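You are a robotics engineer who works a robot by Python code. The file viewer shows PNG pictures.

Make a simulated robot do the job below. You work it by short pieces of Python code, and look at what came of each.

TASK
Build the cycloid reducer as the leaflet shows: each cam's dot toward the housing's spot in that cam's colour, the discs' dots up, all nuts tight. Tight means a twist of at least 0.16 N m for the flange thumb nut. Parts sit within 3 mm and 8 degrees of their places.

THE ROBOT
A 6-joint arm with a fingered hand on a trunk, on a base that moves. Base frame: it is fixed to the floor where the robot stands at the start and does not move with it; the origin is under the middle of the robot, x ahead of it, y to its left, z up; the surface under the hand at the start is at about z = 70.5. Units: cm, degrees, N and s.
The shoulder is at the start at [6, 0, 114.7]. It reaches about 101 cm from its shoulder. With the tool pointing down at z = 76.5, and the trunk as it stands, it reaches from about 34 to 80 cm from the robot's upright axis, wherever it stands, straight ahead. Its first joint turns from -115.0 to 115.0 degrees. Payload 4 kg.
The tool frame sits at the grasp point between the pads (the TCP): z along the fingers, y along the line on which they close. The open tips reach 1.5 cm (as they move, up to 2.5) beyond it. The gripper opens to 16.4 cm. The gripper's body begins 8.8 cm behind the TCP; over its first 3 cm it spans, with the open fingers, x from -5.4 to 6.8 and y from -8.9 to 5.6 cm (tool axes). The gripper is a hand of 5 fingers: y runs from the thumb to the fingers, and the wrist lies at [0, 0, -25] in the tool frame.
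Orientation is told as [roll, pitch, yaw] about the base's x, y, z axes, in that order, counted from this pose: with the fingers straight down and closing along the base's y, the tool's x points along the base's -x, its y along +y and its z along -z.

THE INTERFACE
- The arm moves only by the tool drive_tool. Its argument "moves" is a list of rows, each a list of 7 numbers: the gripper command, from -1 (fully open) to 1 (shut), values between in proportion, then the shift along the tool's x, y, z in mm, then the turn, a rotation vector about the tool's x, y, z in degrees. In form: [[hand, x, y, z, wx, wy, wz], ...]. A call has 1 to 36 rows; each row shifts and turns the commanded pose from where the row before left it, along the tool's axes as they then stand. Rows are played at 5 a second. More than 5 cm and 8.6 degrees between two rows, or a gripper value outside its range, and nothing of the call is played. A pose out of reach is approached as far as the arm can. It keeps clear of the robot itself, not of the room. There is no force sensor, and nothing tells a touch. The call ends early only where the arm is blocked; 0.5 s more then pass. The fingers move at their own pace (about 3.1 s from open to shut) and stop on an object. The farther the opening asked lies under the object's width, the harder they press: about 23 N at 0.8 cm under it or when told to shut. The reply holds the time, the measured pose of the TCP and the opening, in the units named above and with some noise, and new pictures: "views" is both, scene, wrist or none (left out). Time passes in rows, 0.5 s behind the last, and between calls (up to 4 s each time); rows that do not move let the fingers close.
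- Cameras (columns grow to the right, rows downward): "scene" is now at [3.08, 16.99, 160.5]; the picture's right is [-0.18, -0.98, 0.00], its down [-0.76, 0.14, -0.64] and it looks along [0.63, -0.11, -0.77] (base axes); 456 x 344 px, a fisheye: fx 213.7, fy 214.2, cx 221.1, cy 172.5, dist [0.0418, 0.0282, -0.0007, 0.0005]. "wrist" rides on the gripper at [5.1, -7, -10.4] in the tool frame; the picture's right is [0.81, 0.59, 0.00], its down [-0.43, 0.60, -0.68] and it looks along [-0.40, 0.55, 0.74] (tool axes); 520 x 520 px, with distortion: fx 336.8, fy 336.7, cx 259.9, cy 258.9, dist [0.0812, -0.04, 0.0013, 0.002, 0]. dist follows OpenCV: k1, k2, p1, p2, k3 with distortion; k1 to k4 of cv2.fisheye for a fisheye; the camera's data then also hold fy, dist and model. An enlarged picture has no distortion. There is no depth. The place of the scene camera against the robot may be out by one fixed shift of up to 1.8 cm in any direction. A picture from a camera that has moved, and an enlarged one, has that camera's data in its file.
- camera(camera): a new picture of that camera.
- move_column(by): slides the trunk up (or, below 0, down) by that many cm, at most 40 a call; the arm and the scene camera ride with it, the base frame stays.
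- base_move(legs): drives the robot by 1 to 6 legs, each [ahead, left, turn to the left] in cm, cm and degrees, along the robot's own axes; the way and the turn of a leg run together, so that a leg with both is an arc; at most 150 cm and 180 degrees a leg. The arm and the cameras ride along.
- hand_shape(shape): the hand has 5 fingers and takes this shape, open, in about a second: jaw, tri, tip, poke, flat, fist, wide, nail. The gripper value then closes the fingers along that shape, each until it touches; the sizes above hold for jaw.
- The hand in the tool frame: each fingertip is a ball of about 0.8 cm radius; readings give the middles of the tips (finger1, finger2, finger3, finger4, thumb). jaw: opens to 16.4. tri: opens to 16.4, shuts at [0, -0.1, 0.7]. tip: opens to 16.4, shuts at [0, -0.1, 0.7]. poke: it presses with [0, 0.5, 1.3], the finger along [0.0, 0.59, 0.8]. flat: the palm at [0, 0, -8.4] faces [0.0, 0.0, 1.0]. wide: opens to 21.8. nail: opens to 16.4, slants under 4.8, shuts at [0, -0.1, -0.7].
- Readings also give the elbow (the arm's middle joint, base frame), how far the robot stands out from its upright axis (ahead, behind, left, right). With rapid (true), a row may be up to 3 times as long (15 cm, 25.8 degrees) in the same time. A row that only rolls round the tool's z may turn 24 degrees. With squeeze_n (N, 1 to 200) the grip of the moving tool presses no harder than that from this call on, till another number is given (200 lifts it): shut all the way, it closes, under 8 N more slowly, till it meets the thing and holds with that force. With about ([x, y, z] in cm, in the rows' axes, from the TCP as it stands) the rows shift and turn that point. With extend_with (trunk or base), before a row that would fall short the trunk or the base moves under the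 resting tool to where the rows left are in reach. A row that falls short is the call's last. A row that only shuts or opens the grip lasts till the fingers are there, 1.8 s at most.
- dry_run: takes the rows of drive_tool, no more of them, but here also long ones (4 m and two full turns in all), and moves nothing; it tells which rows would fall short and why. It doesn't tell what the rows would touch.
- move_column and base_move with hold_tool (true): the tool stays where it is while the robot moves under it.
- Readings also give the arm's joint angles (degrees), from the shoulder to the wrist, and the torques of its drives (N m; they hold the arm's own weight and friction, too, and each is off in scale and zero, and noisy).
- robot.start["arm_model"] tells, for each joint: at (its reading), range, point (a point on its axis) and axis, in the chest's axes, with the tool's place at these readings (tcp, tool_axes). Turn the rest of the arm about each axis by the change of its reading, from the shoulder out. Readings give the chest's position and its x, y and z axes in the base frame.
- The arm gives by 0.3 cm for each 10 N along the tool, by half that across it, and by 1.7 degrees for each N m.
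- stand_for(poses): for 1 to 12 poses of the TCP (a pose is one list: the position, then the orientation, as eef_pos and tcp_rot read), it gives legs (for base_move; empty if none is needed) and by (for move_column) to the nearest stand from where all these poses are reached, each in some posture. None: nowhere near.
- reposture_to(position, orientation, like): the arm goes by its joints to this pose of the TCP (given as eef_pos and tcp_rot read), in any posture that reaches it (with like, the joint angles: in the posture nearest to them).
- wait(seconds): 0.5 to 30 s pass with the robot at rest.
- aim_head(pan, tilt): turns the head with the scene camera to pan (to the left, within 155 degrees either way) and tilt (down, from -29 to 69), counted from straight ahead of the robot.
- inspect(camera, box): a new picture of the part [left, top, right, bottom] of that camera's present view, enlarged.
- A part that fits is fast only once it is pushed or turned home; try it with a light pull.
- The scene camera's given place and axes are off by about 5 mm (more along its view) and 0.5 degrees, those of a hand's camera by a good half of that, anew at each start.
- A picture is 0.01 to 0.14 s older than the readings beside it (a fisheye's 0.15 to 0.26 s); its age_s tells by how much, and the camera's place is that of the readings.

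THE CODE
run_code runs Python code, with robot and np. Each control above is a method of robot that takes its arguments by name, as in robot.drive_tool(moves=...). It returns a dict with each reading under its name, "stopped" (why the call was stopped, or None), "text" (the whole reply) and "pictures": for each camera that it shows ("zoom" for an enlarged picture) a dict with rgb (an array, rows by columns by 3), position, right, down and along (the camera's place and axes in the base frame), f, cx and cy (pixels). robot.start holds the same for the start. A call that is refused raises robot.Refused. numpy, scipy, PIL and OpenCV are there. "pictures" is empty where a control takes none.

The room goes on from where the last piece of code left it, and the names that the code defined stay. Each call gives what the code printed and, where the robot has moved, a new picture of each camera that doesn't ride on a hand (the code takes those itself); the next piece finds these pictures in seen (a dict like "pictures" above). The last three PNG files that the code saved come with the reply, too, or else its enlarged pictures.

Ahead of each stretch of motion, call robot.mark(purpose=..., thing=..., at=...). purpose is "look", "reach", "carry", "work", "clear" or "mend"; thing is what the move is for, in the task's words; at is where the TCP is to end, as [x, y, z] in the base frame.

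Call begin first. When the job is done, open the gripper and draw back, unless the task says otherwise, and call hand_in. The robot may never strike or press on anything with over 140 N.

Request:
begin()

```text
The code runs in /workdir/runs/start0.
time: 0.0
eef_pos: [47.95, -19.77, 100.21]
tcp_rot: [-0.1, 0.1, -0.1]
opening: 16.4
shape: jaw
fingertips: [[8.47, -2.77, 0.7], [5.38, 7.28, 0.71], [-5.33, 7.27, 0.66], [-8.59, -2.8, 0.69], [0.01, -9.02, 0.74]]
joint angles: [25.3, 14.4, 0.0, 114.8, 0.0, 50.8, -115.3]
joint torques: [-1.2, -15.11, 0.26, -9.41, -0.02, 0.01, -0.08]
elbow: [17.44, -5.4, 147.65]
trunk travel left (down, up): [-67.5, 31.5]
robot x, y, heading: [0.21, 0.17, -0.1]
stands out: [57.7, 30.8, 30.8, 30.8]
chest position: [0.11, 0.06, 114.67]
chest axes: [[1.0, 0.0, -0.0011], [0.0, 1.0, -0.0002], [0.0011, 0.0002, 1.0]]
head pan, tilt: [-10.1, 50.3]
at 0 s; pictures: scene
```

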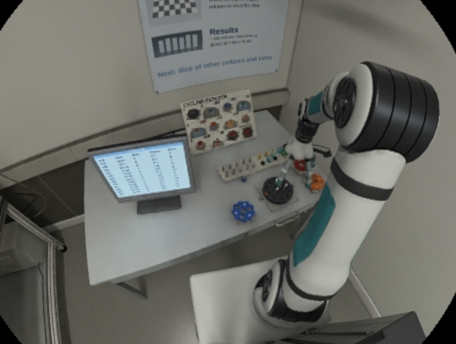

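```python
import json, cv2
from PIL import Image
print({k:v for k,v in robot.start.items() if k not in ('pictures','text')})
p=robot.start['pictures']
for k,v in p.items(): print(k,{a:b for a,b in v.items() if a!='rgb'})
r=robot.inspect(camera='scene',box=[175,85,265,160])
print(r['text'])
z=r['pictures']['zoom']; print(z['rgb'].shape,{a:b for a,b in z.items() if a!='rgb'})
Image.fromarray(z['rgb']).save('leaf.png')
r=robot.inspect(camera='scene',box=[210,130,340,235])
z=r['pictures']['zoom']
Image.fromarray(z['rgb']).save('parts.png')
r=robot.camera(camera='wrist')
w=r['pictures']['wrist'];print({a:b for a,b in w.items() if a!='rgb'})
Image.fromarray(w['rgb']).save('w.png')
```

```text
{'stopped': None, 'time': 0.0, 'eef_pos': [47.95, -19.77, 100.21], 'tcp_rot': [-0.1, 0.1, -0.1], 'opening': 16.4, 'shape': 'jaw', 'fingertips': [[8.47, -2.77, 0.7], [5.38, 7.28, 0.71], [-5.33, 7.27, 0.66], [-8.59, -2.8, 0.69], [0.01, -9.02, 0.74]], 'joint angles': [25.3, 14.4, 0.0, 114.8, 0.0, 50.8, -115.3], 'joint torques': [-1.2, -15.11, 0.26, -9.41, -0.02, 0.01, -0.08], 'elbow': [17.44, -5.4, 147.65], 'trunk travel left (down, up)': [-67.5, 31.5], 'robot x, y, heading': [0.21, 0.17, -0.1], 'stands out': [57.7, 30.8, 30.8, 30.8], 'chest position': [0.11, 0.06, 114.67], 'chest axes': [[1.0, 0.0, -0.0011], [0.0, 1.0, -0.0002], [0.0011, 0.0002, 1.0]], 'head pan, tilt': [-10.1, 50.3], 'arm_model': {'at': [25.3, 14.38, 0.0, 114.81, 0.0, 50.81, -115.3], 'range': [[-112.0, 112.0], [-18.0, 155.0], [0.0, 0.0], [2.0, 147.0], [-164.0, 164.0], [-81.0, 81.0], [-172.0, 172.0]], 'point': [[5.89, -0.02, -9.96], [5.88, -0.02, 0.04], [8.24, -1.15, 10.29], [17.18, -5.38, 33.25], [28.47, -10.72, 28.11], [47.75, -19.82, 10.76], [47.76, -19.82, 3.76]], 'axis': [[0.0011, 0.0002, -1.0], [0.4273, 0.9041, 0.0006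], [0.0, 0.0, 0.0], [0.4273, 0.9041, 0.0006], [0.7013, -0.3311, -0.6313], [0.4273, 0.9041, 0.0006], [0.0009, 0.0002, -1.0]], 'slides': [False, False, False, False, False, False, False], 'tcp': [47.77, -19.82, -14.24], 'tool_axes': [[-1.0, 0.0, -0.0009], [0.0, 1.0, 0.0002], [0.0009, 0.0002, -1.0]]}}
scene {'position': array([  3.08,  16.99, 160.5 ]), 'right': array([-1.761e-01, -9.844e-01,  4.000e-04]), 'down': array([-0.758 ,  0.1354, -0.638 ]), 'along': array([ 0.628 , -0.1126, -0.77  ]), 'f': 213.7, 'cx': 221.1, 'cy': 172.5, 'fy': 214.2, 'dist': array([ 0.0418,  0.0282, -0.0007,  0.0005]), 'model': 'fisheye', 'age_s': 0.216}
wrist {'position': array([ 42.98, -26.96, 110.59]), 'right': array([-8.092e-01,  5.876e-01,  6.000e-04]), 'down': array([0.433 , 0.5956, 0.6766]), 'along': array([ 0.3971,  0.5477, -0.7364]), 'f': 336.8, 'cx': 259.9, 'cy': 258.9, 'fy': 336.7, 'dist': array([ 0.0812, -0.04  ,  0.0013,  0.002 ,  0.    ]), 'model': 'radial', 'age_s': 0.095}
4.76 times; it has an f, cx and cy of its own
(456, 456, 3) {'position': array([  3.08,  16.99, 160.5 ]), 'right': array([-1.761e-01, -9.844e-01,  4.000e-04]), 'down': array([-0.758 ,  0.1354, -0.638 ]), 'along': array([ 0.628 , -0.1126, -0.77  ]), 'f': 1017.2, 'cx': 233.6, 'cy': 478.7, 'age_s': 0.216}
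{'position': array([ 42.98, -26.96, 110.59]), 'right': array([-8.092e-01,  5.876e-01,  6.000e-04]), 'down': array([0.433 , 0.5956, 0.6766]), 'along': array([ 0.3971,  0.5477, -0.7364]), 'f': 336.8, 'cx': 259.9, 'cy': 258.9, 'fy': 336.7, 'dist': array([ 0.0812, -0.04  ,  0.0013,  0.002 ,  0.    ]), 'model': 'radial', 'age_s': 0.095}
at 0 s; pictures: leaf.png, parts.png, w.png
```

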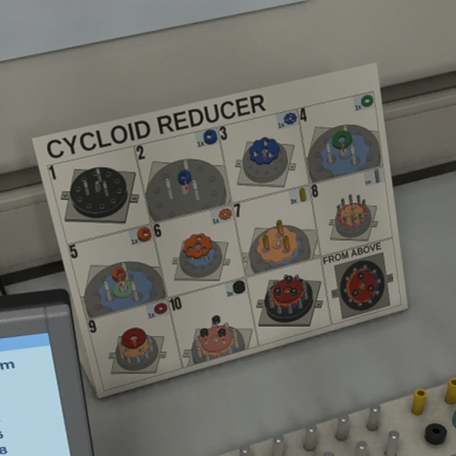

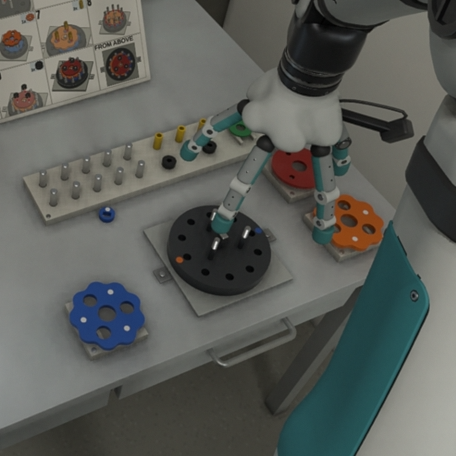

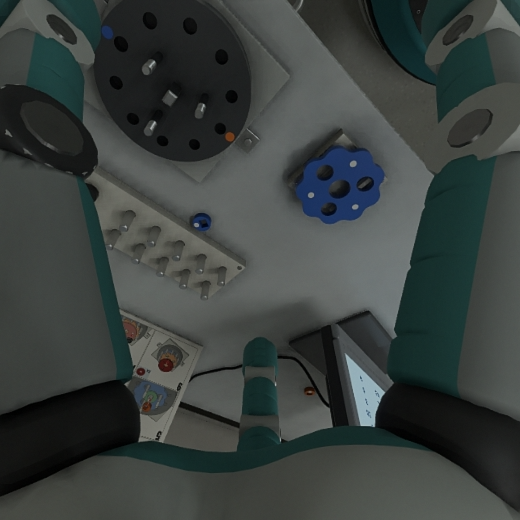

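```python
def zoom(cam,box,name=None,scale=1):
    r=robot.inspect(camera=cam,box=[int(b) for b in box])
    z=r['pictures']['zoom']
    if name:
        im=Image.fromarray(z['rgb'])
        if scale!=1: im=im.resize((int(im.width*scale),int(im.height*scale)),Image.LANCZOS)
        im.save(name)
    return z
zoom('scene',[180,95,225,140],'a.png',2)
zoom('scene',[215,88,260,133],'b.png',2)
zoom('scene',[190,115,260,158],'c.png',2)
```

```text
at 0 s; pictures: a.png, b.png, c.png
```

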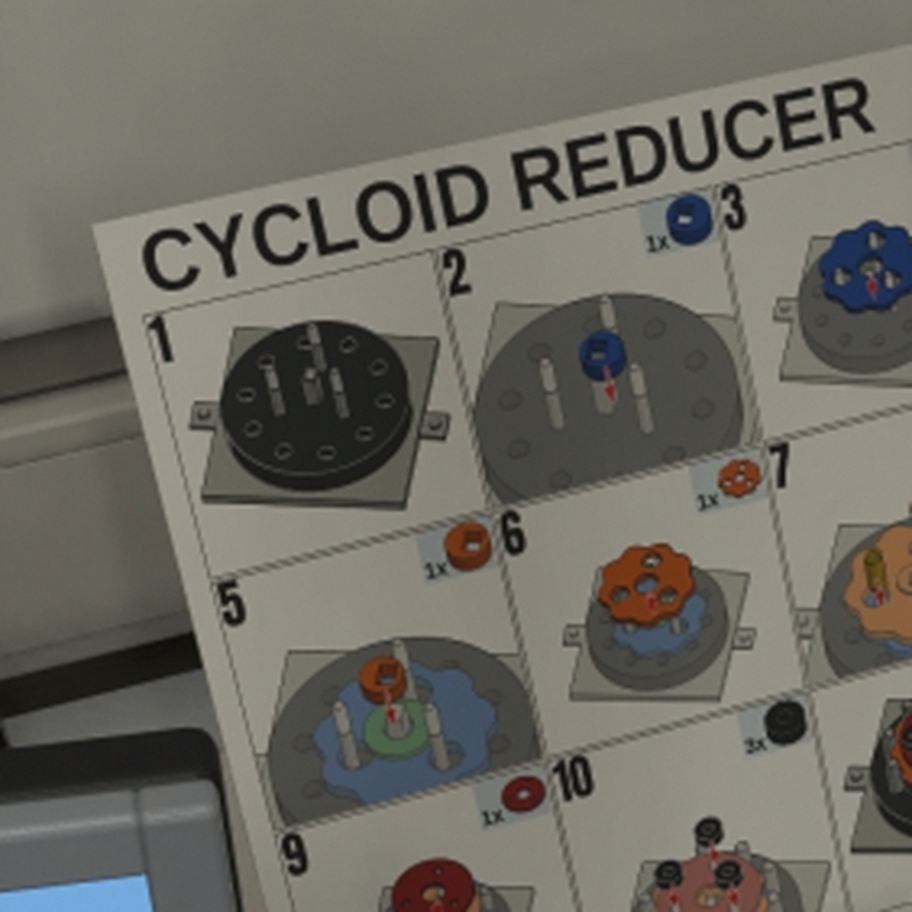

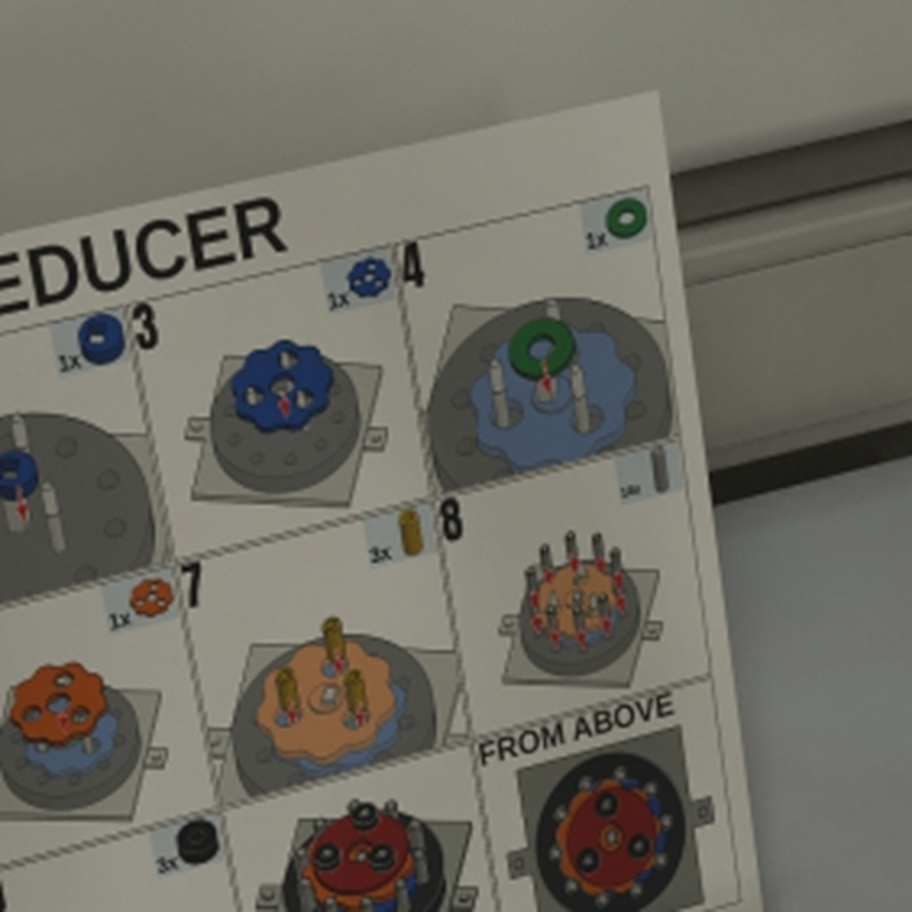

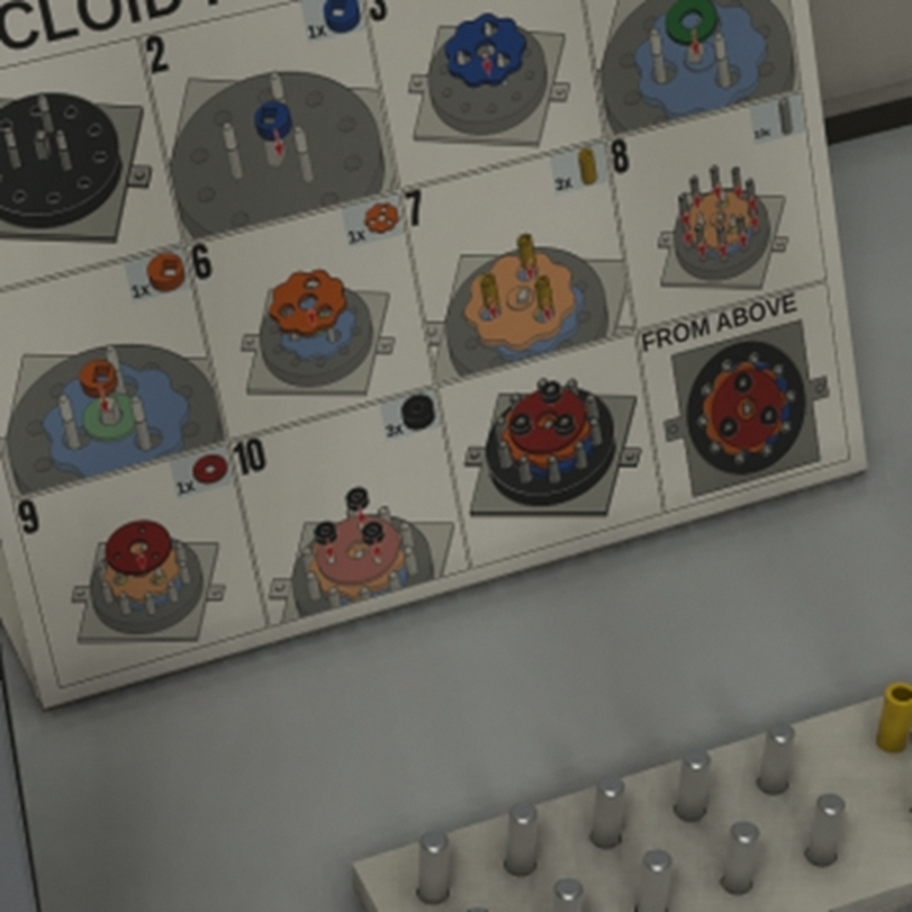

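```python
zoom('wrist',[270,350,350,430],'a.png',1.5)
zoom('wrist',[85,0,265,180],'b.png',1.8)
zoom('wrist',[160,180,250,270],'c.png',1.5)
```

```text
at 0 s; pictures: a.png, b.png, c.png
```

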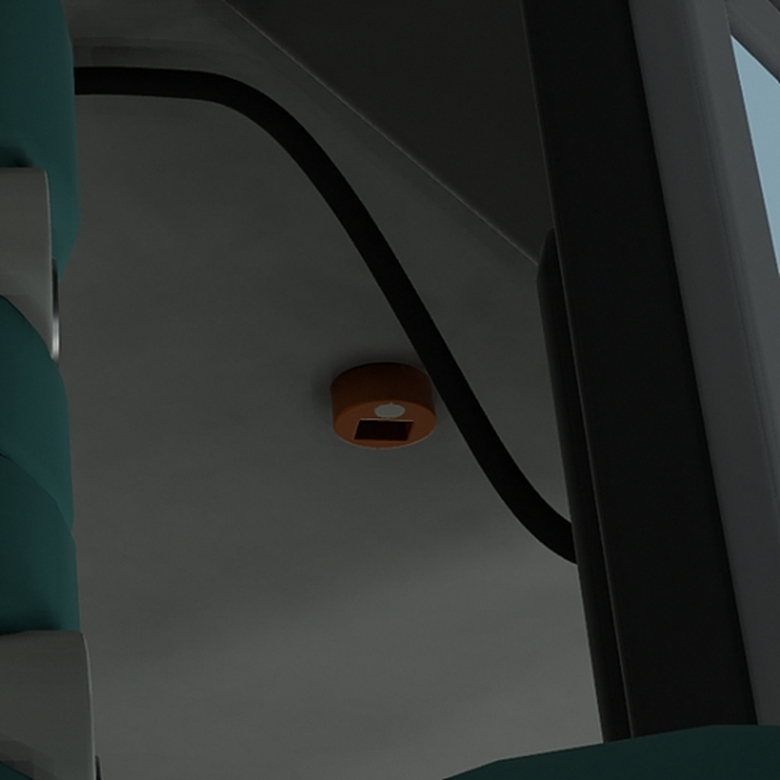

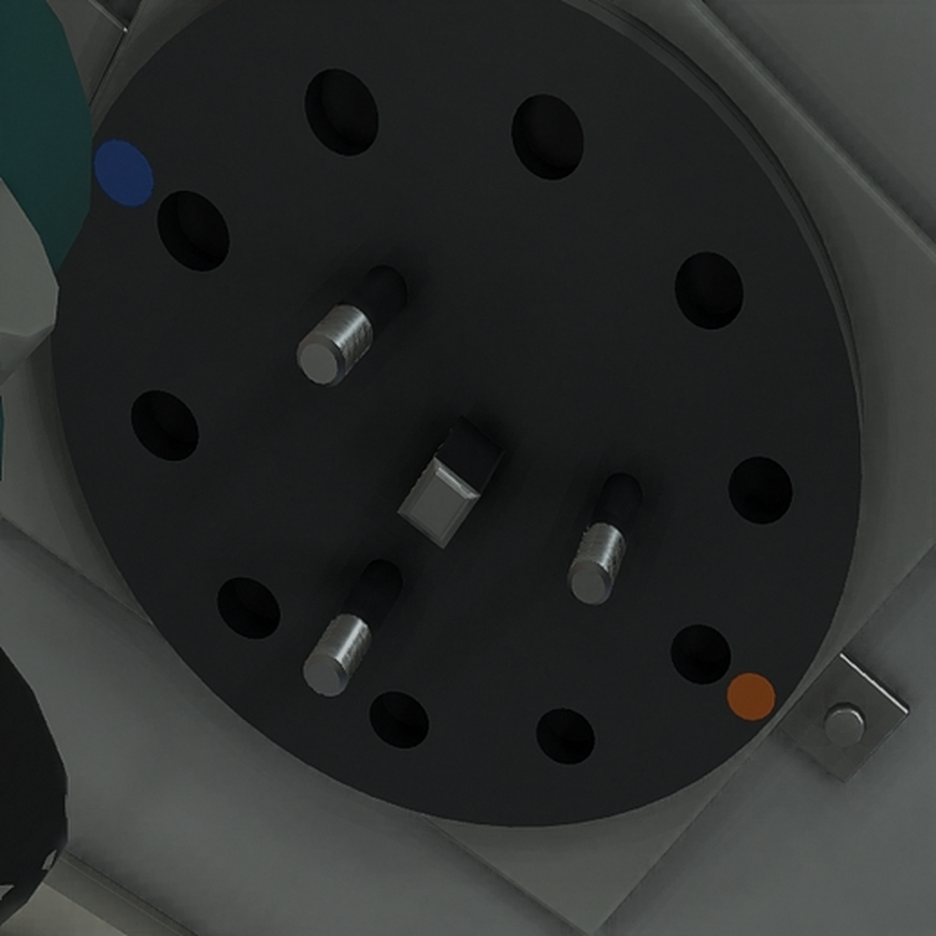

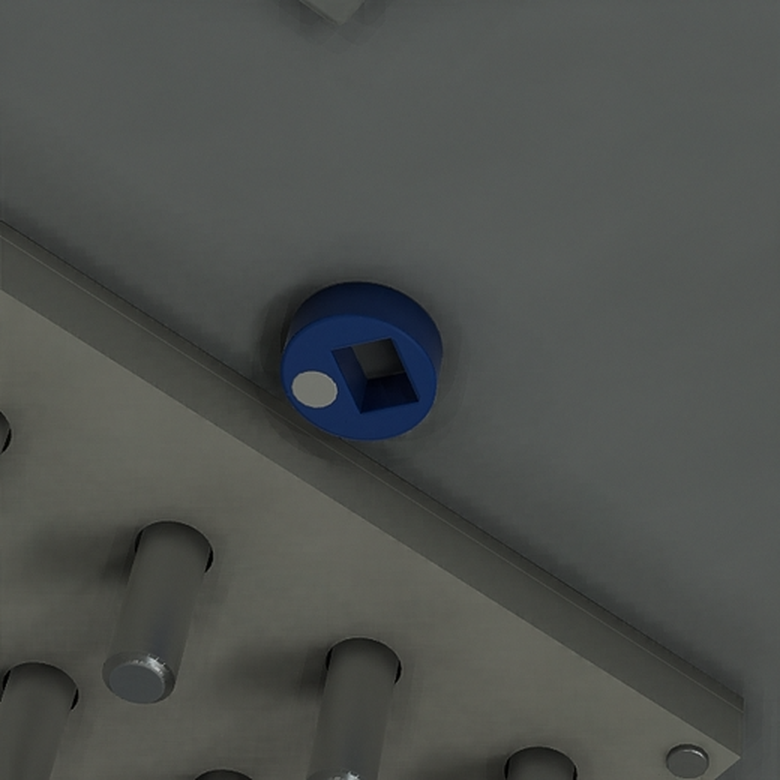

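```python
zoom('scene',[250,160,310,220],'a.png',2)
zoom('scene',[250,135,330,195],'b.png',2)
zoom('scene',[70,100,250,290],'c.png',2)
```

```text
at 0 s; pictures: a.png, b.png, c.png
```

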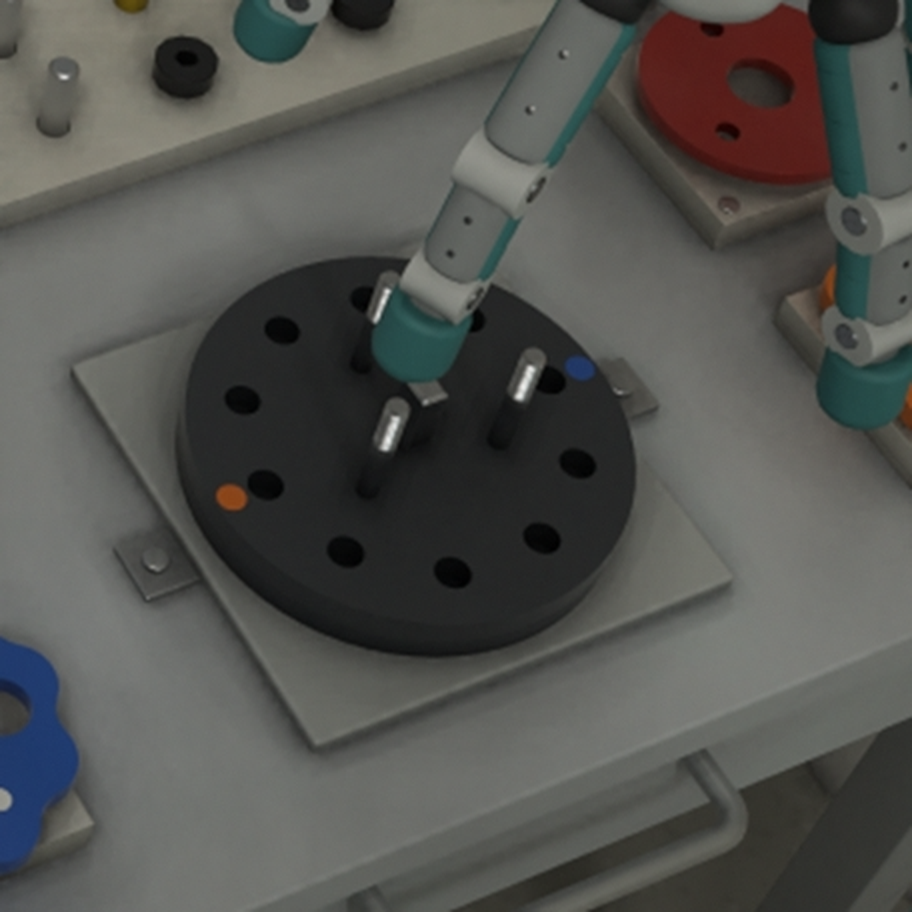

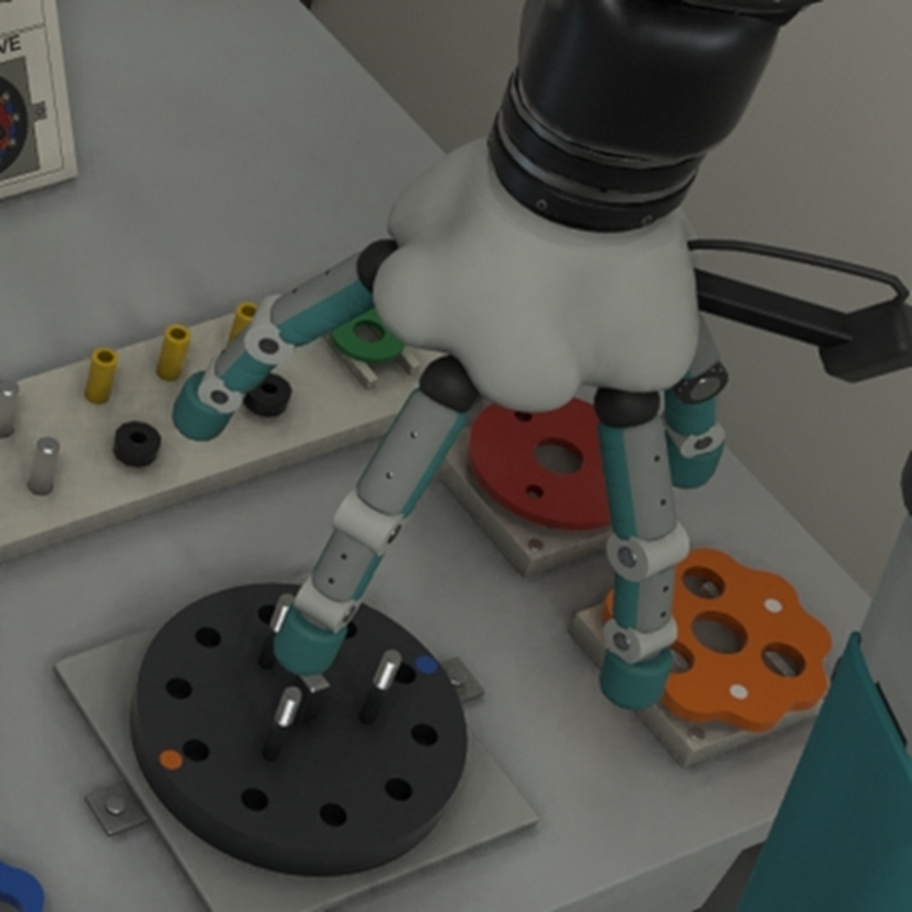

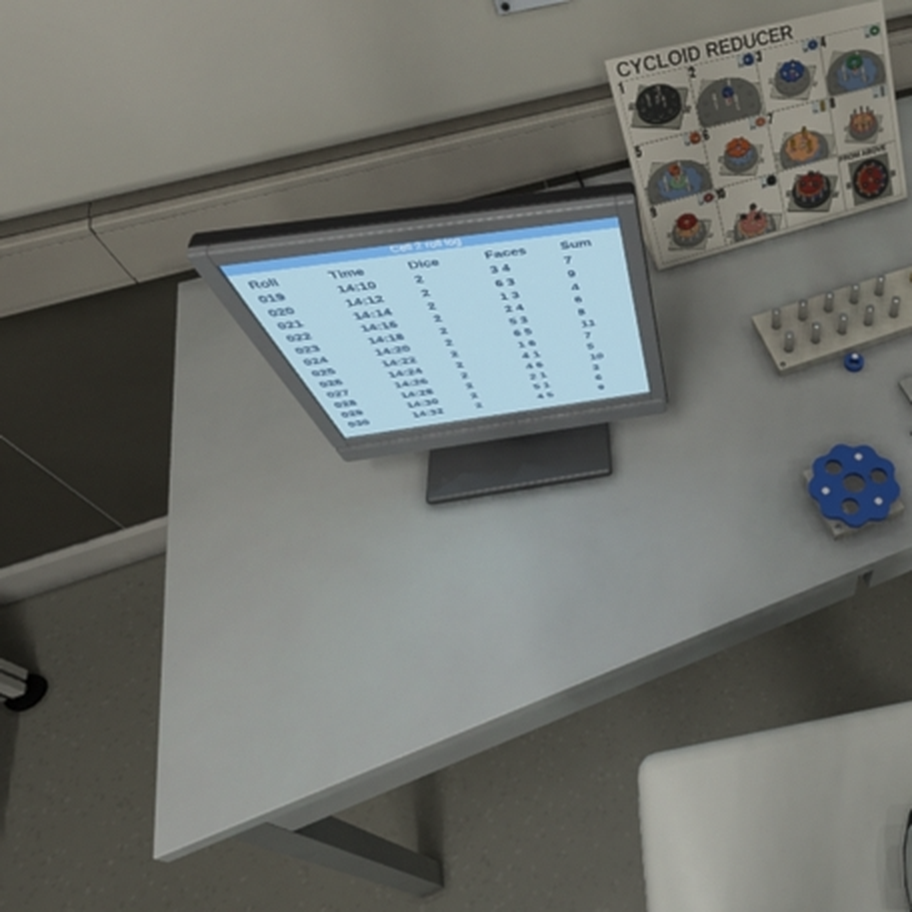

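```python
from scipy.spatial.transform import Rotation as Rot
from scipy.optimize import least_squares
np.set_printoptions(precision=3,suppress=True,linewidth=160)
Z={}
def zoom(cam,box,name=None,scale=1,key=None,gain=1.0):
    r=robot.inspect(camera=cam,box=[int(round(b)) for b in box])
    z=dict(r['pictures']['zoom']); z['scale']=scale; z['cam']=cam
    if name:
        a=z['rgb']
        if gain!=1: a=(255*np.clip(a/255.,0,1)**(1/gain)).astype(np.uint8)
        im=Image.fromarray(a)
        if scale!=1: im=im.resize((int(im.width*scale),int(im.height*scale)),Image.LANCZOS)
        im.save(name)
    if key: Z[key]=z
    return z
def ray(z,u,v,scaled=True):
    s=z.get('scale',1) if scaled else 1
    u=(u+0.5)/s-0.5; v=(v+0.5)/s-0.5
    if 'dist' in z:
        K=np.array([[z['f'],0,z['cx']],[0,z['fy'],z['cy']],[0,0,1.]])
        pt=np.array([[[u,v]]],float)
        if z['model']=='fisheye': x,y=cv2.fisheye.undistortPoints(pt,K,np.array(z['dist'],float))[0,0]
        else: x,y=cv2.undistortPoints(pt,K,np.array(z['dist'],float))[0,0]
    else:
        x=(u-z['cx'])/z['f']; y=(v-z['cy'])/z['f']
    d=x*np.array(z['right'])+y*np.array(z['down'])+np.array(z['along'])
    return np.array(z['position'],float),d/np.linalg.norm(d)
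def onz(z,u,v,h,scaled=True):
    o,d=ray(z,u,v,scaled); return o+d*(h-o[2])/d[2]
def tri(*rays):
    A=np.zeros((3,3));b=np.zeros(3)
    for o,d in rays:
        M=np.eye(3)-np.outer(d,d);A+=M;b+=M@o
    p=np.linalg.solve(A,b)
    return p,[round(float(np.linalg.norm(np.cross(p-o,d))),3) for o,d in rays]
def proj(z,P,scaled=True):
    P=np.atleast_2d(P)-np.array(z['position'])
    c=np.stack([P@np.array(z['right']),P@np.array(z['down']),P@np.array(z['along'])],1)
    if 'dist' in z:
        K=np.array([[z['f'],0,z['cx']],[0,z['fy'],z['cy']],[0,0,1.]])
        if z['model']=='fisheye': uv=cv2.fisheye.projectPoints(c[None],np.zeros(3),np.zeros(3),K,np.array(z['dist'],float))[0][0]
        else: uv=cv2.projectPoints(c,np.zeros(3),np.zeros(3),K,np.array(z['dist'],float))[0][:,0]
    else:
        uv=np.stack([z['f']*c[:,0]/c[:,2]+z['cx'],z['f']*c[:,1]/c[:,2]+z['cy']],1)
    s=z.get('scale',1) if scaled else 1
    return (uv+0.5)*s-0.5
wo=zoom('wrist',[270,350,350,430],scale=1.5,key='w0_ocam')
wh=zoom('wrist',[85,0,265,180],scale=1.8,key='w0_h')
wb=zoom('wrist',[160,180,250,270],scale=1.5,key='w0_bcam')
sh=zoom('scene',[250,160,310,220],scale=2,key='s0_h')
sr=zoom('scene',[250,135,330,195],scale=2,key='s0_r')
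sm=zoom('scene',[70,100,250,290],scale=2,key='s0_m')
for n,a,b in [('blue spot',(123,173),(579,368)),('orange spot',(750,696),(231,497)),('stud1',(318,362),(533,357)),('stud2',(590,582),(398,406)),('stud3',(326,675),(386,280)),('hole',(700,654),(265,484)),('hole',(547,136),(541,538)),('hole',(565,735),(242,399)),('tab screw',(845,727),(155,558)),('plate corner',(592,932),(73,370))]:
    print(n,*tri(ray(wh,*a),ray(sh,*b)))
print('ocam',onz(wo,384,418,71.7),onz(wo,389,410,71.7),onz(wo,331,415,71.7),onz(wo,437,419,71.7))
print('bcam',onz(wb,359,377,71.7),onz(wb,313,389,71.7),onz(wb,281,370,71.7),onz(wb,437,385,71.7))
print('monitor base',onz(sm,427,502,71.5),onz(sm,611,473,71.5))
print('table',onz(sm,154,859,70.5),onz(sm,178,285,70.5),onz(sm,860,570,70.5))
print('leaflet',onz(sm,659,268,70.5),onz(sm,907,197,70.5))
w0=robot.camera(camera='wrist')['pictures']['wrist'];Z['w0']=w0
s0=robot.camera(camera='scene')['pictures']['scene'];Z['s0']=s0
zoom('wrist',[180,290,420,520],'a.png',1.8,key='w0_mon',gain=1.6)
zoom('wrist',[270,120,400,250],'b.png',1.8,key='w0_bd',gain=1.3)
zoom('scene',[225,190,265,230],'c.png',1.8,key='s0_bd',gain=1.3)
```

```text
blue spot [ 58.615 -29.684  73.775] [0.962, 0.962]
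orange spot [ 55.924 -15.726  72.969] [0.935, 0.935]
stud1 [ 56.36  -25.786  78.355] [0.923, 0.923]
stud2 [ 55.24  -20.522  78.23 ] [0.945, 0.945]
stud3 [ 60.8   -22.141  77.601] [1.013, 1.013]
hole [ 56.195 -17.069  73.029] [0.947, 0.947]
hole [ 52.048 -25.646  73.842] [0.887, 0.887]
hole [ 59.933 -17.43   72.82 ] [0.995, 0.995]
tab screw [ 55.37  -13.149  70.568] [0.943, 0.943]
plate corner [ 64.181 -12.563  70.044] [0.96, 0.96]
ocam [80.034 44.416 71.7  ] [79.72  44.125 71.7  ] [81.017 43.505 71.7  ] [78.995 45.237 71.7  ]
bcam [66.66  -8.478 71.7  ] [67.441 -8.743 71.7  ] [67.598 -9.336 71.7  ] [65.731 -7.601 71.7  ]
monitor base [57.026 49.075 71.5  ] [57.13 26.97 71.5 ]
table [23.981 71.355 70.5  ] [101.58   89.386  70.5  ] [39.862 -0.487 70.5  ]
leaflet [92.426 17.836 70.5  ] [101.596 -24.233  70.5  ]
at 0 s; pictures: a.png, b.png, c.png
```

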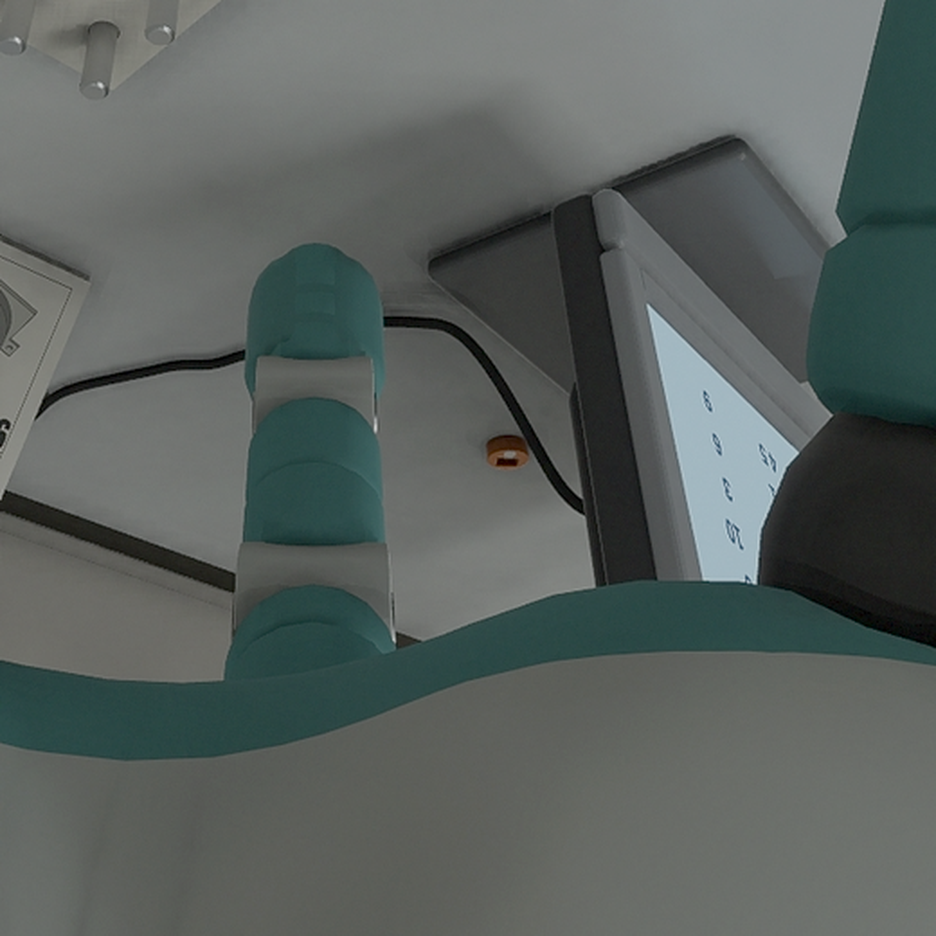

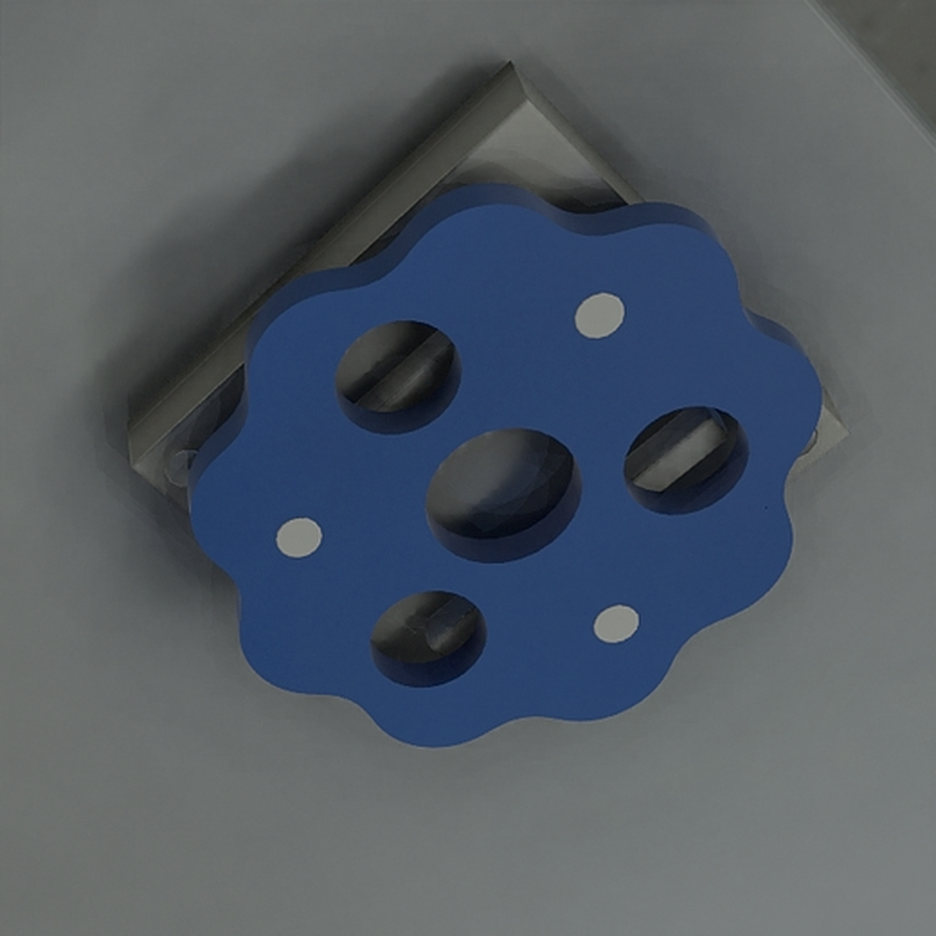

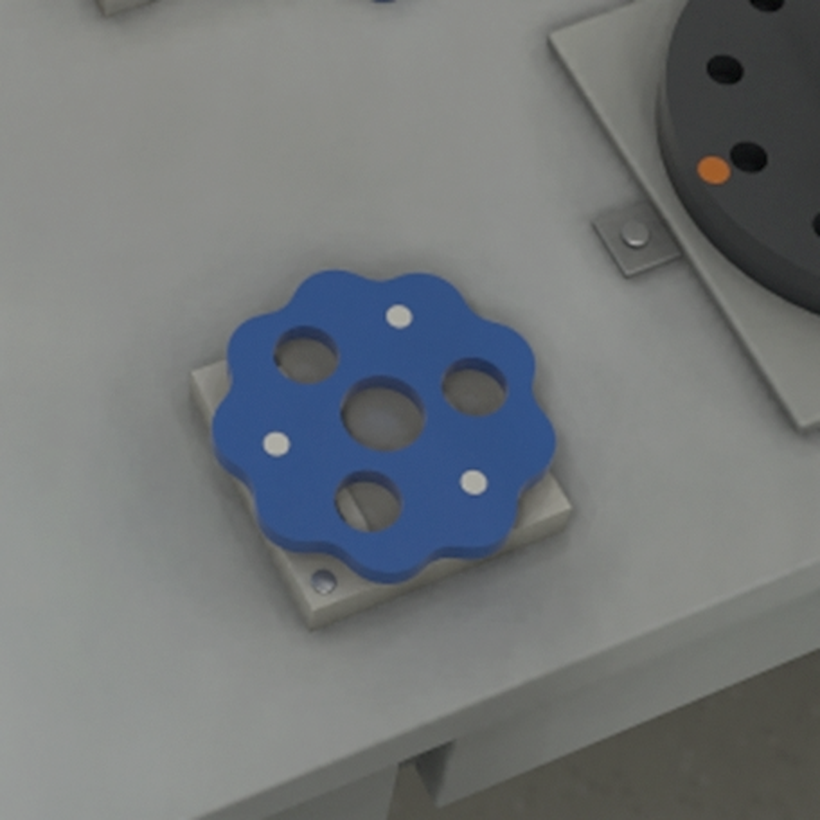

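```python
a=onz(wb,0,222,70.5);b=onz(wb,742,700,70.5);c=onz(wb,359,377,71.6)
d=(b-a)/np.linalg.norm(b-a);print(a,b,np.degrees(np.arctan2(d[1],d[0])),'dist',np.cross(d,c-a)[2])
for h in (71.5,71.7,72):print(h,np.cross(d,onz(wb,0,292,h)-a)[2],np.cross(d,onz(wb,738,760,h)-a)[2])
for h in (71.5,71.6,71.7): print(h,'cam top',onz(wb,359,315,h),'bottom edge',onz(wb,362,282,70.5), 'sq',[onz(wb,*q,h)[:2] for q in [(331,350),(392,338),(419,401),(361,413)]])
holes=[(193,231),(341,112),(547,136),(709,290),(760,490),(700,654),(565,735),(399,720),(248,608),(165,425)]
for h in (73.0,73.5):
    P=np.array([onz(wh,*q,h) for q in holes]);C=P.mean(0)
    print(h,C,np.linalg.norm(P-C,axis=1),np.degrees(np.arctan2(*(P-C)[:,1::-1].T)))
    for hh in (h+4.5,h+5,h+5.5):
        S=np.array([onz(wh,*q,hh) for q in [(318,362),(590,582),(326,675)]]);print('  studs',hh,S.mean(0),np.linalg.norm(S-S.mean(0),axis=1),np.degrees(np.arctan2(*(S-S.mean(0))[:,1::-1].T)))
print(robot.camera(camera='wrist').keys())
zoom('wrist',[135,50,215,130],'a.png',1.8,key='w0_shaft',gain=1.8)
zoom('wrist',[80,160,260,340],'b.png',1.8,key='w0_tray',gain=1.4)
zoom('scene',[215,140,295,190],'c.png',2,key='s0_tray',gain=1.2)
```

```text
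[ 69.978 -13.643  70.5  ] [66.701  1.836 70.5  ] 101.95327483857372 dist 2.107793119425737
71.5 -0.44667105719567535 -0.4803079793593539
71.7 -0.2951339088825374 -0.3285987311630665
72 -0.06782818641285235 -0.10103485886861607
71.5 cam top [65.93  -9.307 71.5  ] bottom edge [66.025 -9.317 70.5  ] sq [array([66.779, -9.059]), array([65.806, -8.651]), array([66.311, -7.429]), array([67.263, -7.812])]
71.6 cam top [65.872 -9.352 71.6  ] bottom edge [66.025 -9.317 70.5  ] sq [array([66.718, -9.105]), array([65.748, -8.697]), array([66.251, -7.479]), array([67.201, -7.861])]
71.7 cam top [65.813 -9.397 71.7  ] bottom edge [66.025 -9.317 70.5  ] sq [array([66.657, -9.151]), array([65.689, -8.744]), array([66.192, -7.529]), array([67.138, -7.91 ])]
73.0 [ 56.499 -23.191  73.   ] [5.797 5.805 5.811 5.807 5.801 5.802 5.789 5.813 5.806 5.784] [ -77.831 -113.756 -149.709  174.174  138.09   102.026   66.188   30.256   -5.813  -41.939]
  studs 77.5 [ 56.711 -23.153  77.5  ] [3.147 3.162 3.125] [-106.928  132.456   12.519]
  studs 78.0 [ 56.503 -23.211  78.   ] [3.1   3.115 3.078] [-106.928  132.456   12.519]
  studs 78.5 [ 56.296 -23.268  78.5  ] [3.052 3.067 3.031] [-106.928  132.456   12.519]
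73.5 [ 56.319 -23.241  73.5  ] [5.72  5.728 5.733 5.729 5.724 5.725 5.712 5.735 5.729 5.707] [ -77.831 -113.756 -149.709  174.174  138.09   102.026   66.188   30.256   -5.813  -41.939]
  studs 78.0 [ 56.503 -23.211  78.   ] [3.1   3.115 3.078] [-106.928  132.456   12.519]
  studs 78.5 [ 56.296 -23.268  78.5  ] [3.052 3.067 3.031] [-106.928  132.456   12.519]
  studs 79.0 [ 56.088 -23.326  79.   ] [3.004 3.019 2.984] [-106.928  132.456   12.519]
dict_keys(['stopped', 'text', 'taken', 'pictures'])
at 0 s; pictures: a.png, b.png, c.png
```

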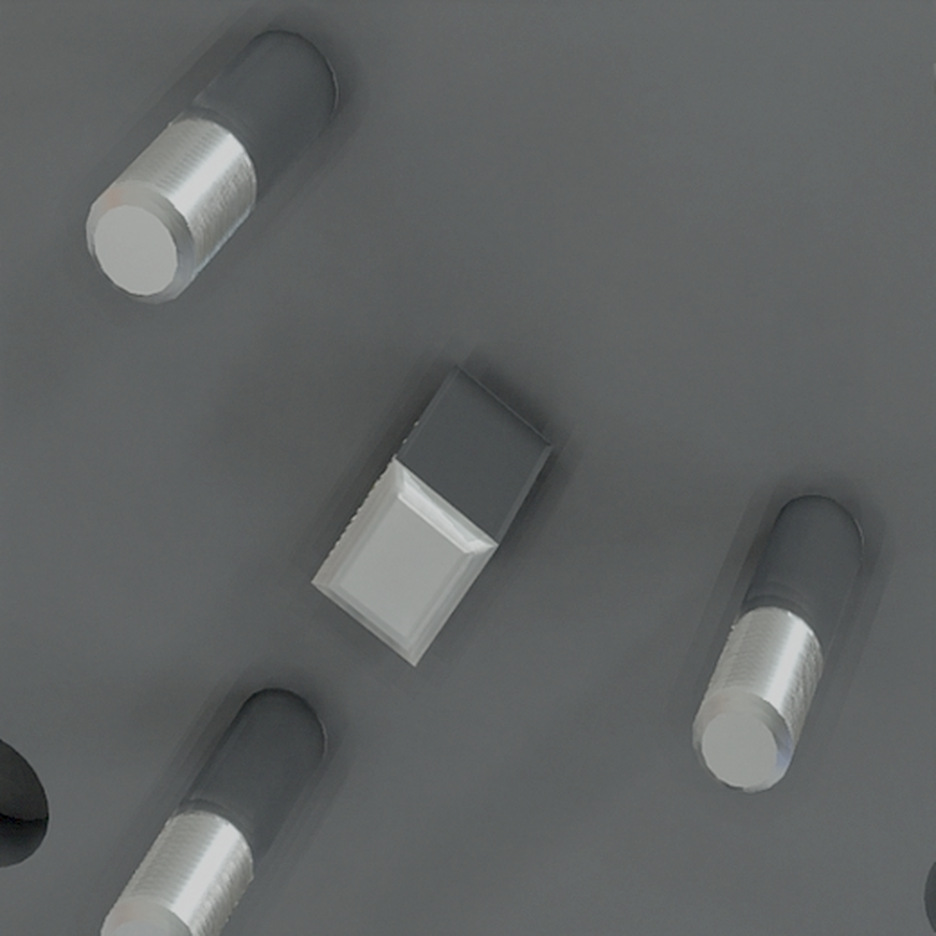

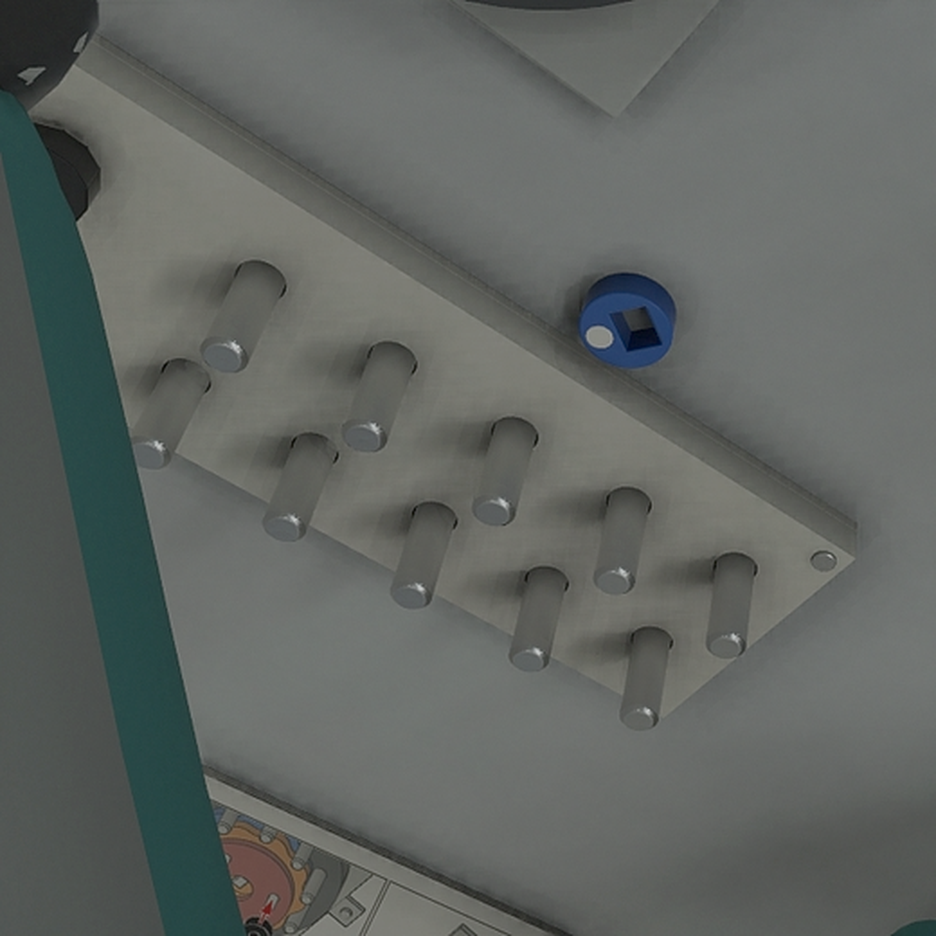

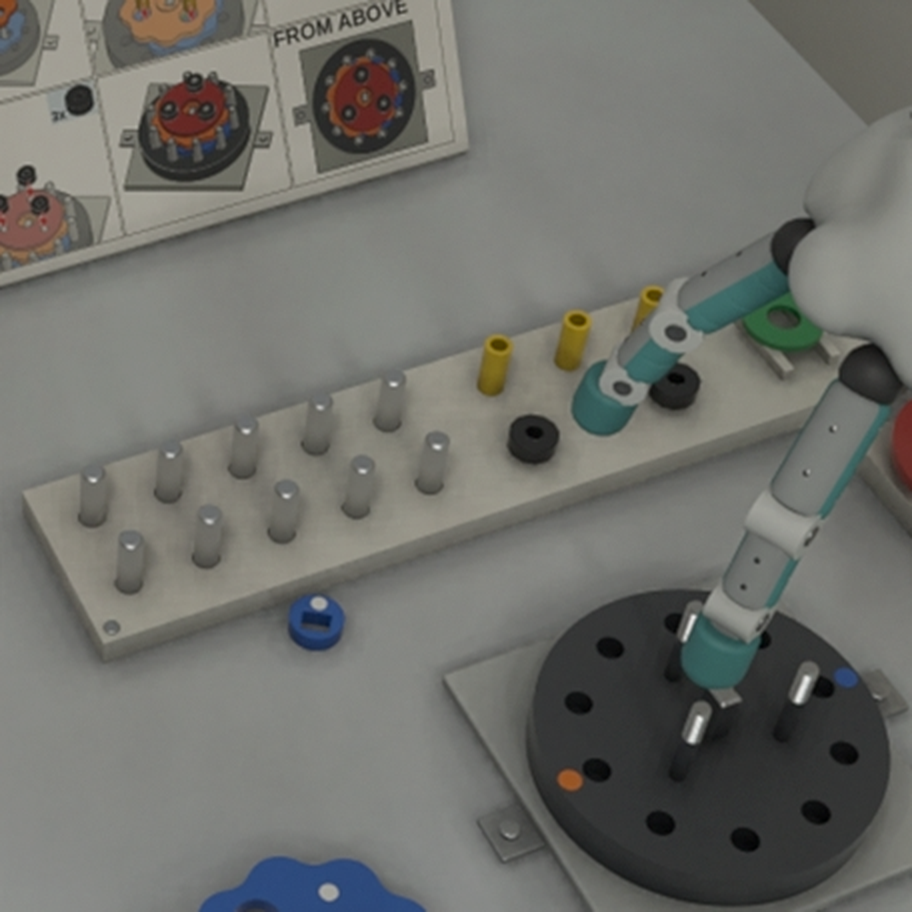

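```python
R0=np.diag([-1.,1,-1])
def Rof(yaw,roll=0,pitch=0): return Rot.from_euler('xyz',[roll,pitch,yaw],degrees=True).as_matrix()@R0
def rpy(R): return Rot.from_matrix(R@R0).as_euler('xyz',degrees=True)
class S: pass
S.p=np.array([47.95,-19.77,100.21]);S.R=Rof(0);S.g=-1.;S.last=robot.start;S.log=[]
def gv(op): return float(np.clip(1-2*op/16.4,-1,1))
def rows_of(poses,gs):
    p,R=S.p.copy(),S.R.copy();rows=[]
    for (q,Q),g in zip(poses,gs):
        rows.append([float(g)]+list(R.T@(q-p)*10)+list(np.degrees(Rot.from_matrix(R.T@Q).as_rotvec())))
        p,R=q,Q
    return [[float(x) for x in r] for r in rows]
def report(r,quiet=False):
    S.last=r
    if 'eef_pos' in r:
        e=np.array(r['eef_pos'])-S.p
        Rm=Rof(r['tcp_rot'][2],r['tcp_rot'][0],r['tcp_rot'][1])
        er=np.degrees(Rot.from_matrix(Rm@S.R.T).as_rotvec())
        S.log.append((r['time'],S.p.copy(),S.R.copy(),e,er,r['joint angles'],r['joint torques']))
        if not quiet:
            print('t',r['time'],'pos',r['eef_pos'],'rot',r['tcp_rot'],'open',r['opening'],'err',e.round(2),er.round(1),'stopped',r['stopped'])
            print('   j',r['joint angles'],'tq',r['joint torques'])
def play(poses,gs,quiet=False,**kw):
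    r=None
    for i in range(0,len(poses),36):
        P,G=poses[i:i+36],gs[i:i+36]
        r=robot.drive_tool(moves=rows_of(P,G),**kw)
        S.p,S.R,S.g=P[-1][0].copy(),P[-1][1].copy(),G[-1]
        if r['stopped']:
            print('STOPPED',r['text']);break
    report(r,quiet);return r
def plan(wps,v=4.0,w=8.0,blend=2.0,vend=None,acc=1.6):
    # wps: list of (pos,R or None[,speed cm/row]); rounded corners, eased speed
    pts=[S.p.copy()];Rs=[S.R.copy()];vs=[]
    for x in wps:
        pts.append(np.array(x[0],float));Rs.append(Rs[-1] if x[1] is None else x[1]);vs.append(x[2] if len(x)>2 else v)
    P=[pts[0]];V=[vs[0]];seg=[0.]
    for i in range(len(wps)):
        ang=np.degrees(Rot.from_matrix(Rs[i].T@Rs[i+1]).magnitude())
        L=max(np.linalg.norm(pts[i+1]-pts[i]),ang/w*vs[i],1e-3);n=max(2,int(np.ceil(L/0.05)))
        for k in range(1,n+1):
            P.append(pts[i]+(pts[i+1]-pts[i])*k/n);V.append(vs[i]);seg.append(i+k/n)
    P=np.array(P);V=np.array(V,float);seg=np.array(seg);N=len(P)
    m=int(blend/0.05)
    if m>0 and len(wps)>1:
        Q=P.copy()
        for k in range(N):
            h=min(m,k,N-1-k);Q[k]=P[k-h:k+h+1].mean(0)
        P=Q
    def Rat(s):
        i=min(int(s),len(wps)-1);f=s-i
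        return Rs[i]@Rot.from_rotvec(f*Rot.from_matrix(Rs[i].T@Rs[i+1]).as_rotvec()).as_matrix()
    ds=np.zeros(N)
    for i in range(len(wps)):
        ang=np.degrees(Rot.from_matrix(Rs[i].T@Rs[i+1]).magnitude())
        L=max(np.linalg.norm(pts[i+1]-pts[i]),ang/w*vs[i],1e-3);mk=(seg>i+1e-9)&(seg<=i+1+1e-9);ds[mk]=L/mk.sum()
    V[0]=min(V[0],0.3);V[-1]=min(V[-1],0.3)
    for k in range(1,N):V[k]=min(V[k],np.sqrt(V[k-1]**2+2*acc*ds[k]))
    for k in range(N-2,-1,-1):V[k]=min(V[k],np.sqrt(V[k+1]**2+2*acc*ds[k+1]))
    T=np.concatenate([[0],np.cumsum(ds[1:]/((V[1:]+V[:-1])/2))]);n=max(1,int(np.ceil(T[-1])))
    out=[];ss=[]
    for t in np.linspace(0,T[-1],n+1)[1:]:
        s=np.interp(t,T,seg);out.append((np.array([np.interp(t,T,P[:,j]) for j in range(3)]),Rat(s)));ss.append(s)
    return out,np.array(ss)
def go(wps,g=None,gat=0,hold=0,v=4.0,w=8.0,blend=2.0,quiet=False,dry=False,**kw):
    poses,ss=plan(wps,v,w,blend)
    gs=[S.g if (g is None or s<gat) else g for s in ss]
    for k in range(hold): poses.append(poses[-1]);gs.append(gs[-1])
    if dry:
        k=max(1,int(np.ceil(len(poses)/36)));ix=list(range(len(poses)-1,-1,-k))[::-1]
        print(robot.dry_run(moves=rows_of([poses[i] for i in ix],[gs[i] for i in ix]))['text']);return poses
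    return play(poses,gs,quiet,**kw)
def grip(g,n=1,**kw):
    return play([(S.p.copy(),S.R.copy())]*n,[g]*n,**kw)
robot.mark(purpose='reach',thing='blue cam',at=[66.6,-8.5,71.8])
r=robot.hand_shape(shape='tip');report(r);print(r['fingertips'])
r=go([([66.6,-8.5,80.5],Rof(8))],g=gv(4.2),v=3.0)
print(r['text'])
w=robot.camera(camera='wrist')['pictures']['wrist'];Z['w1']=w
Image.fromarray(w['rgb']).resize((1040,1040),Image.LANCZOS).save('a.png')
zoom('scene',[230,110,320,200],'b.png',2)
```

```text
t 0.9 pos [47.95, -19.73, 100.23] rot [-0.1, 0.1, -0.1] open 16.4 err [0.   0.04 0.02] [-0.1  0.1 -0.1] stopped None
   j [25.2, 14.4, 0.0, 114.8, -0.1, 50.9, -115.2] tq [-1.32, -15.12, 0.14, -9.41, 0.01, 0.01, -0.09]
[[10.98, -3.56, -0.94], [5.38, 7.28, 0.71], [-5.33, 7.27, 0.66], [-11.06, -3.53, -0.9], [0.01, -9.02, 0.74]]
t 4.4 pos [66.47, -8.53, 80.59] rot [0.2, 0.0, 7.8] open 4.3 err [-0.13 -0.03  0.09] [ 0.2  0.  -0.2] stopped None
   j [8.2, 53.1, 0.0, 83.9, 0.1, 43.0, -105.9] tq [-1.03, -24.68, 0.31, -8.27, 0.01, 0.1, -0.11]
time: 4.4
eef_pos: [66.47, -8.53, 80.59]
tcp_rot: [0.2, 0.0, 7.8]
opening: 4.3
shape: tip
fingertips: [[11.14, -3.65, -0.85], [1.65, 2.31, 0.57], [-1.68, 2.34, 0.57], [-11.14, -3.64, -0.89], [0.01, -2.92, 0.57]]
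joint angles: [8.2, 53.1, 0.0, 83.9, 0.1, 43.0, -105.9]
joint torques: [-1.03, -24.68, 0.31, -8.27, 0.01, 0.1, -0.11]
elbow: [36.29, -4.34, 132.98]
joints allow a turn about the tool's z of: [270.0, -60.0]
trunk travel left (down, up): [-67.5, 31.5]
robot x, y, heading: [0.21, 0.17, -0.1]
stands out: [79.3, 30.8, 30.8, 30.8]
chest position: [0.22, 0.13, 114.74]
chest axes: [[1.0, 0.0, -0.0021], [0.0, 1.0, -0.0005], [0.0021, 0.0005, 1.0]]
head pan, tilt: [-10.1, 50.3]
at 4 s; pictures: scene, a.png, b.png
```

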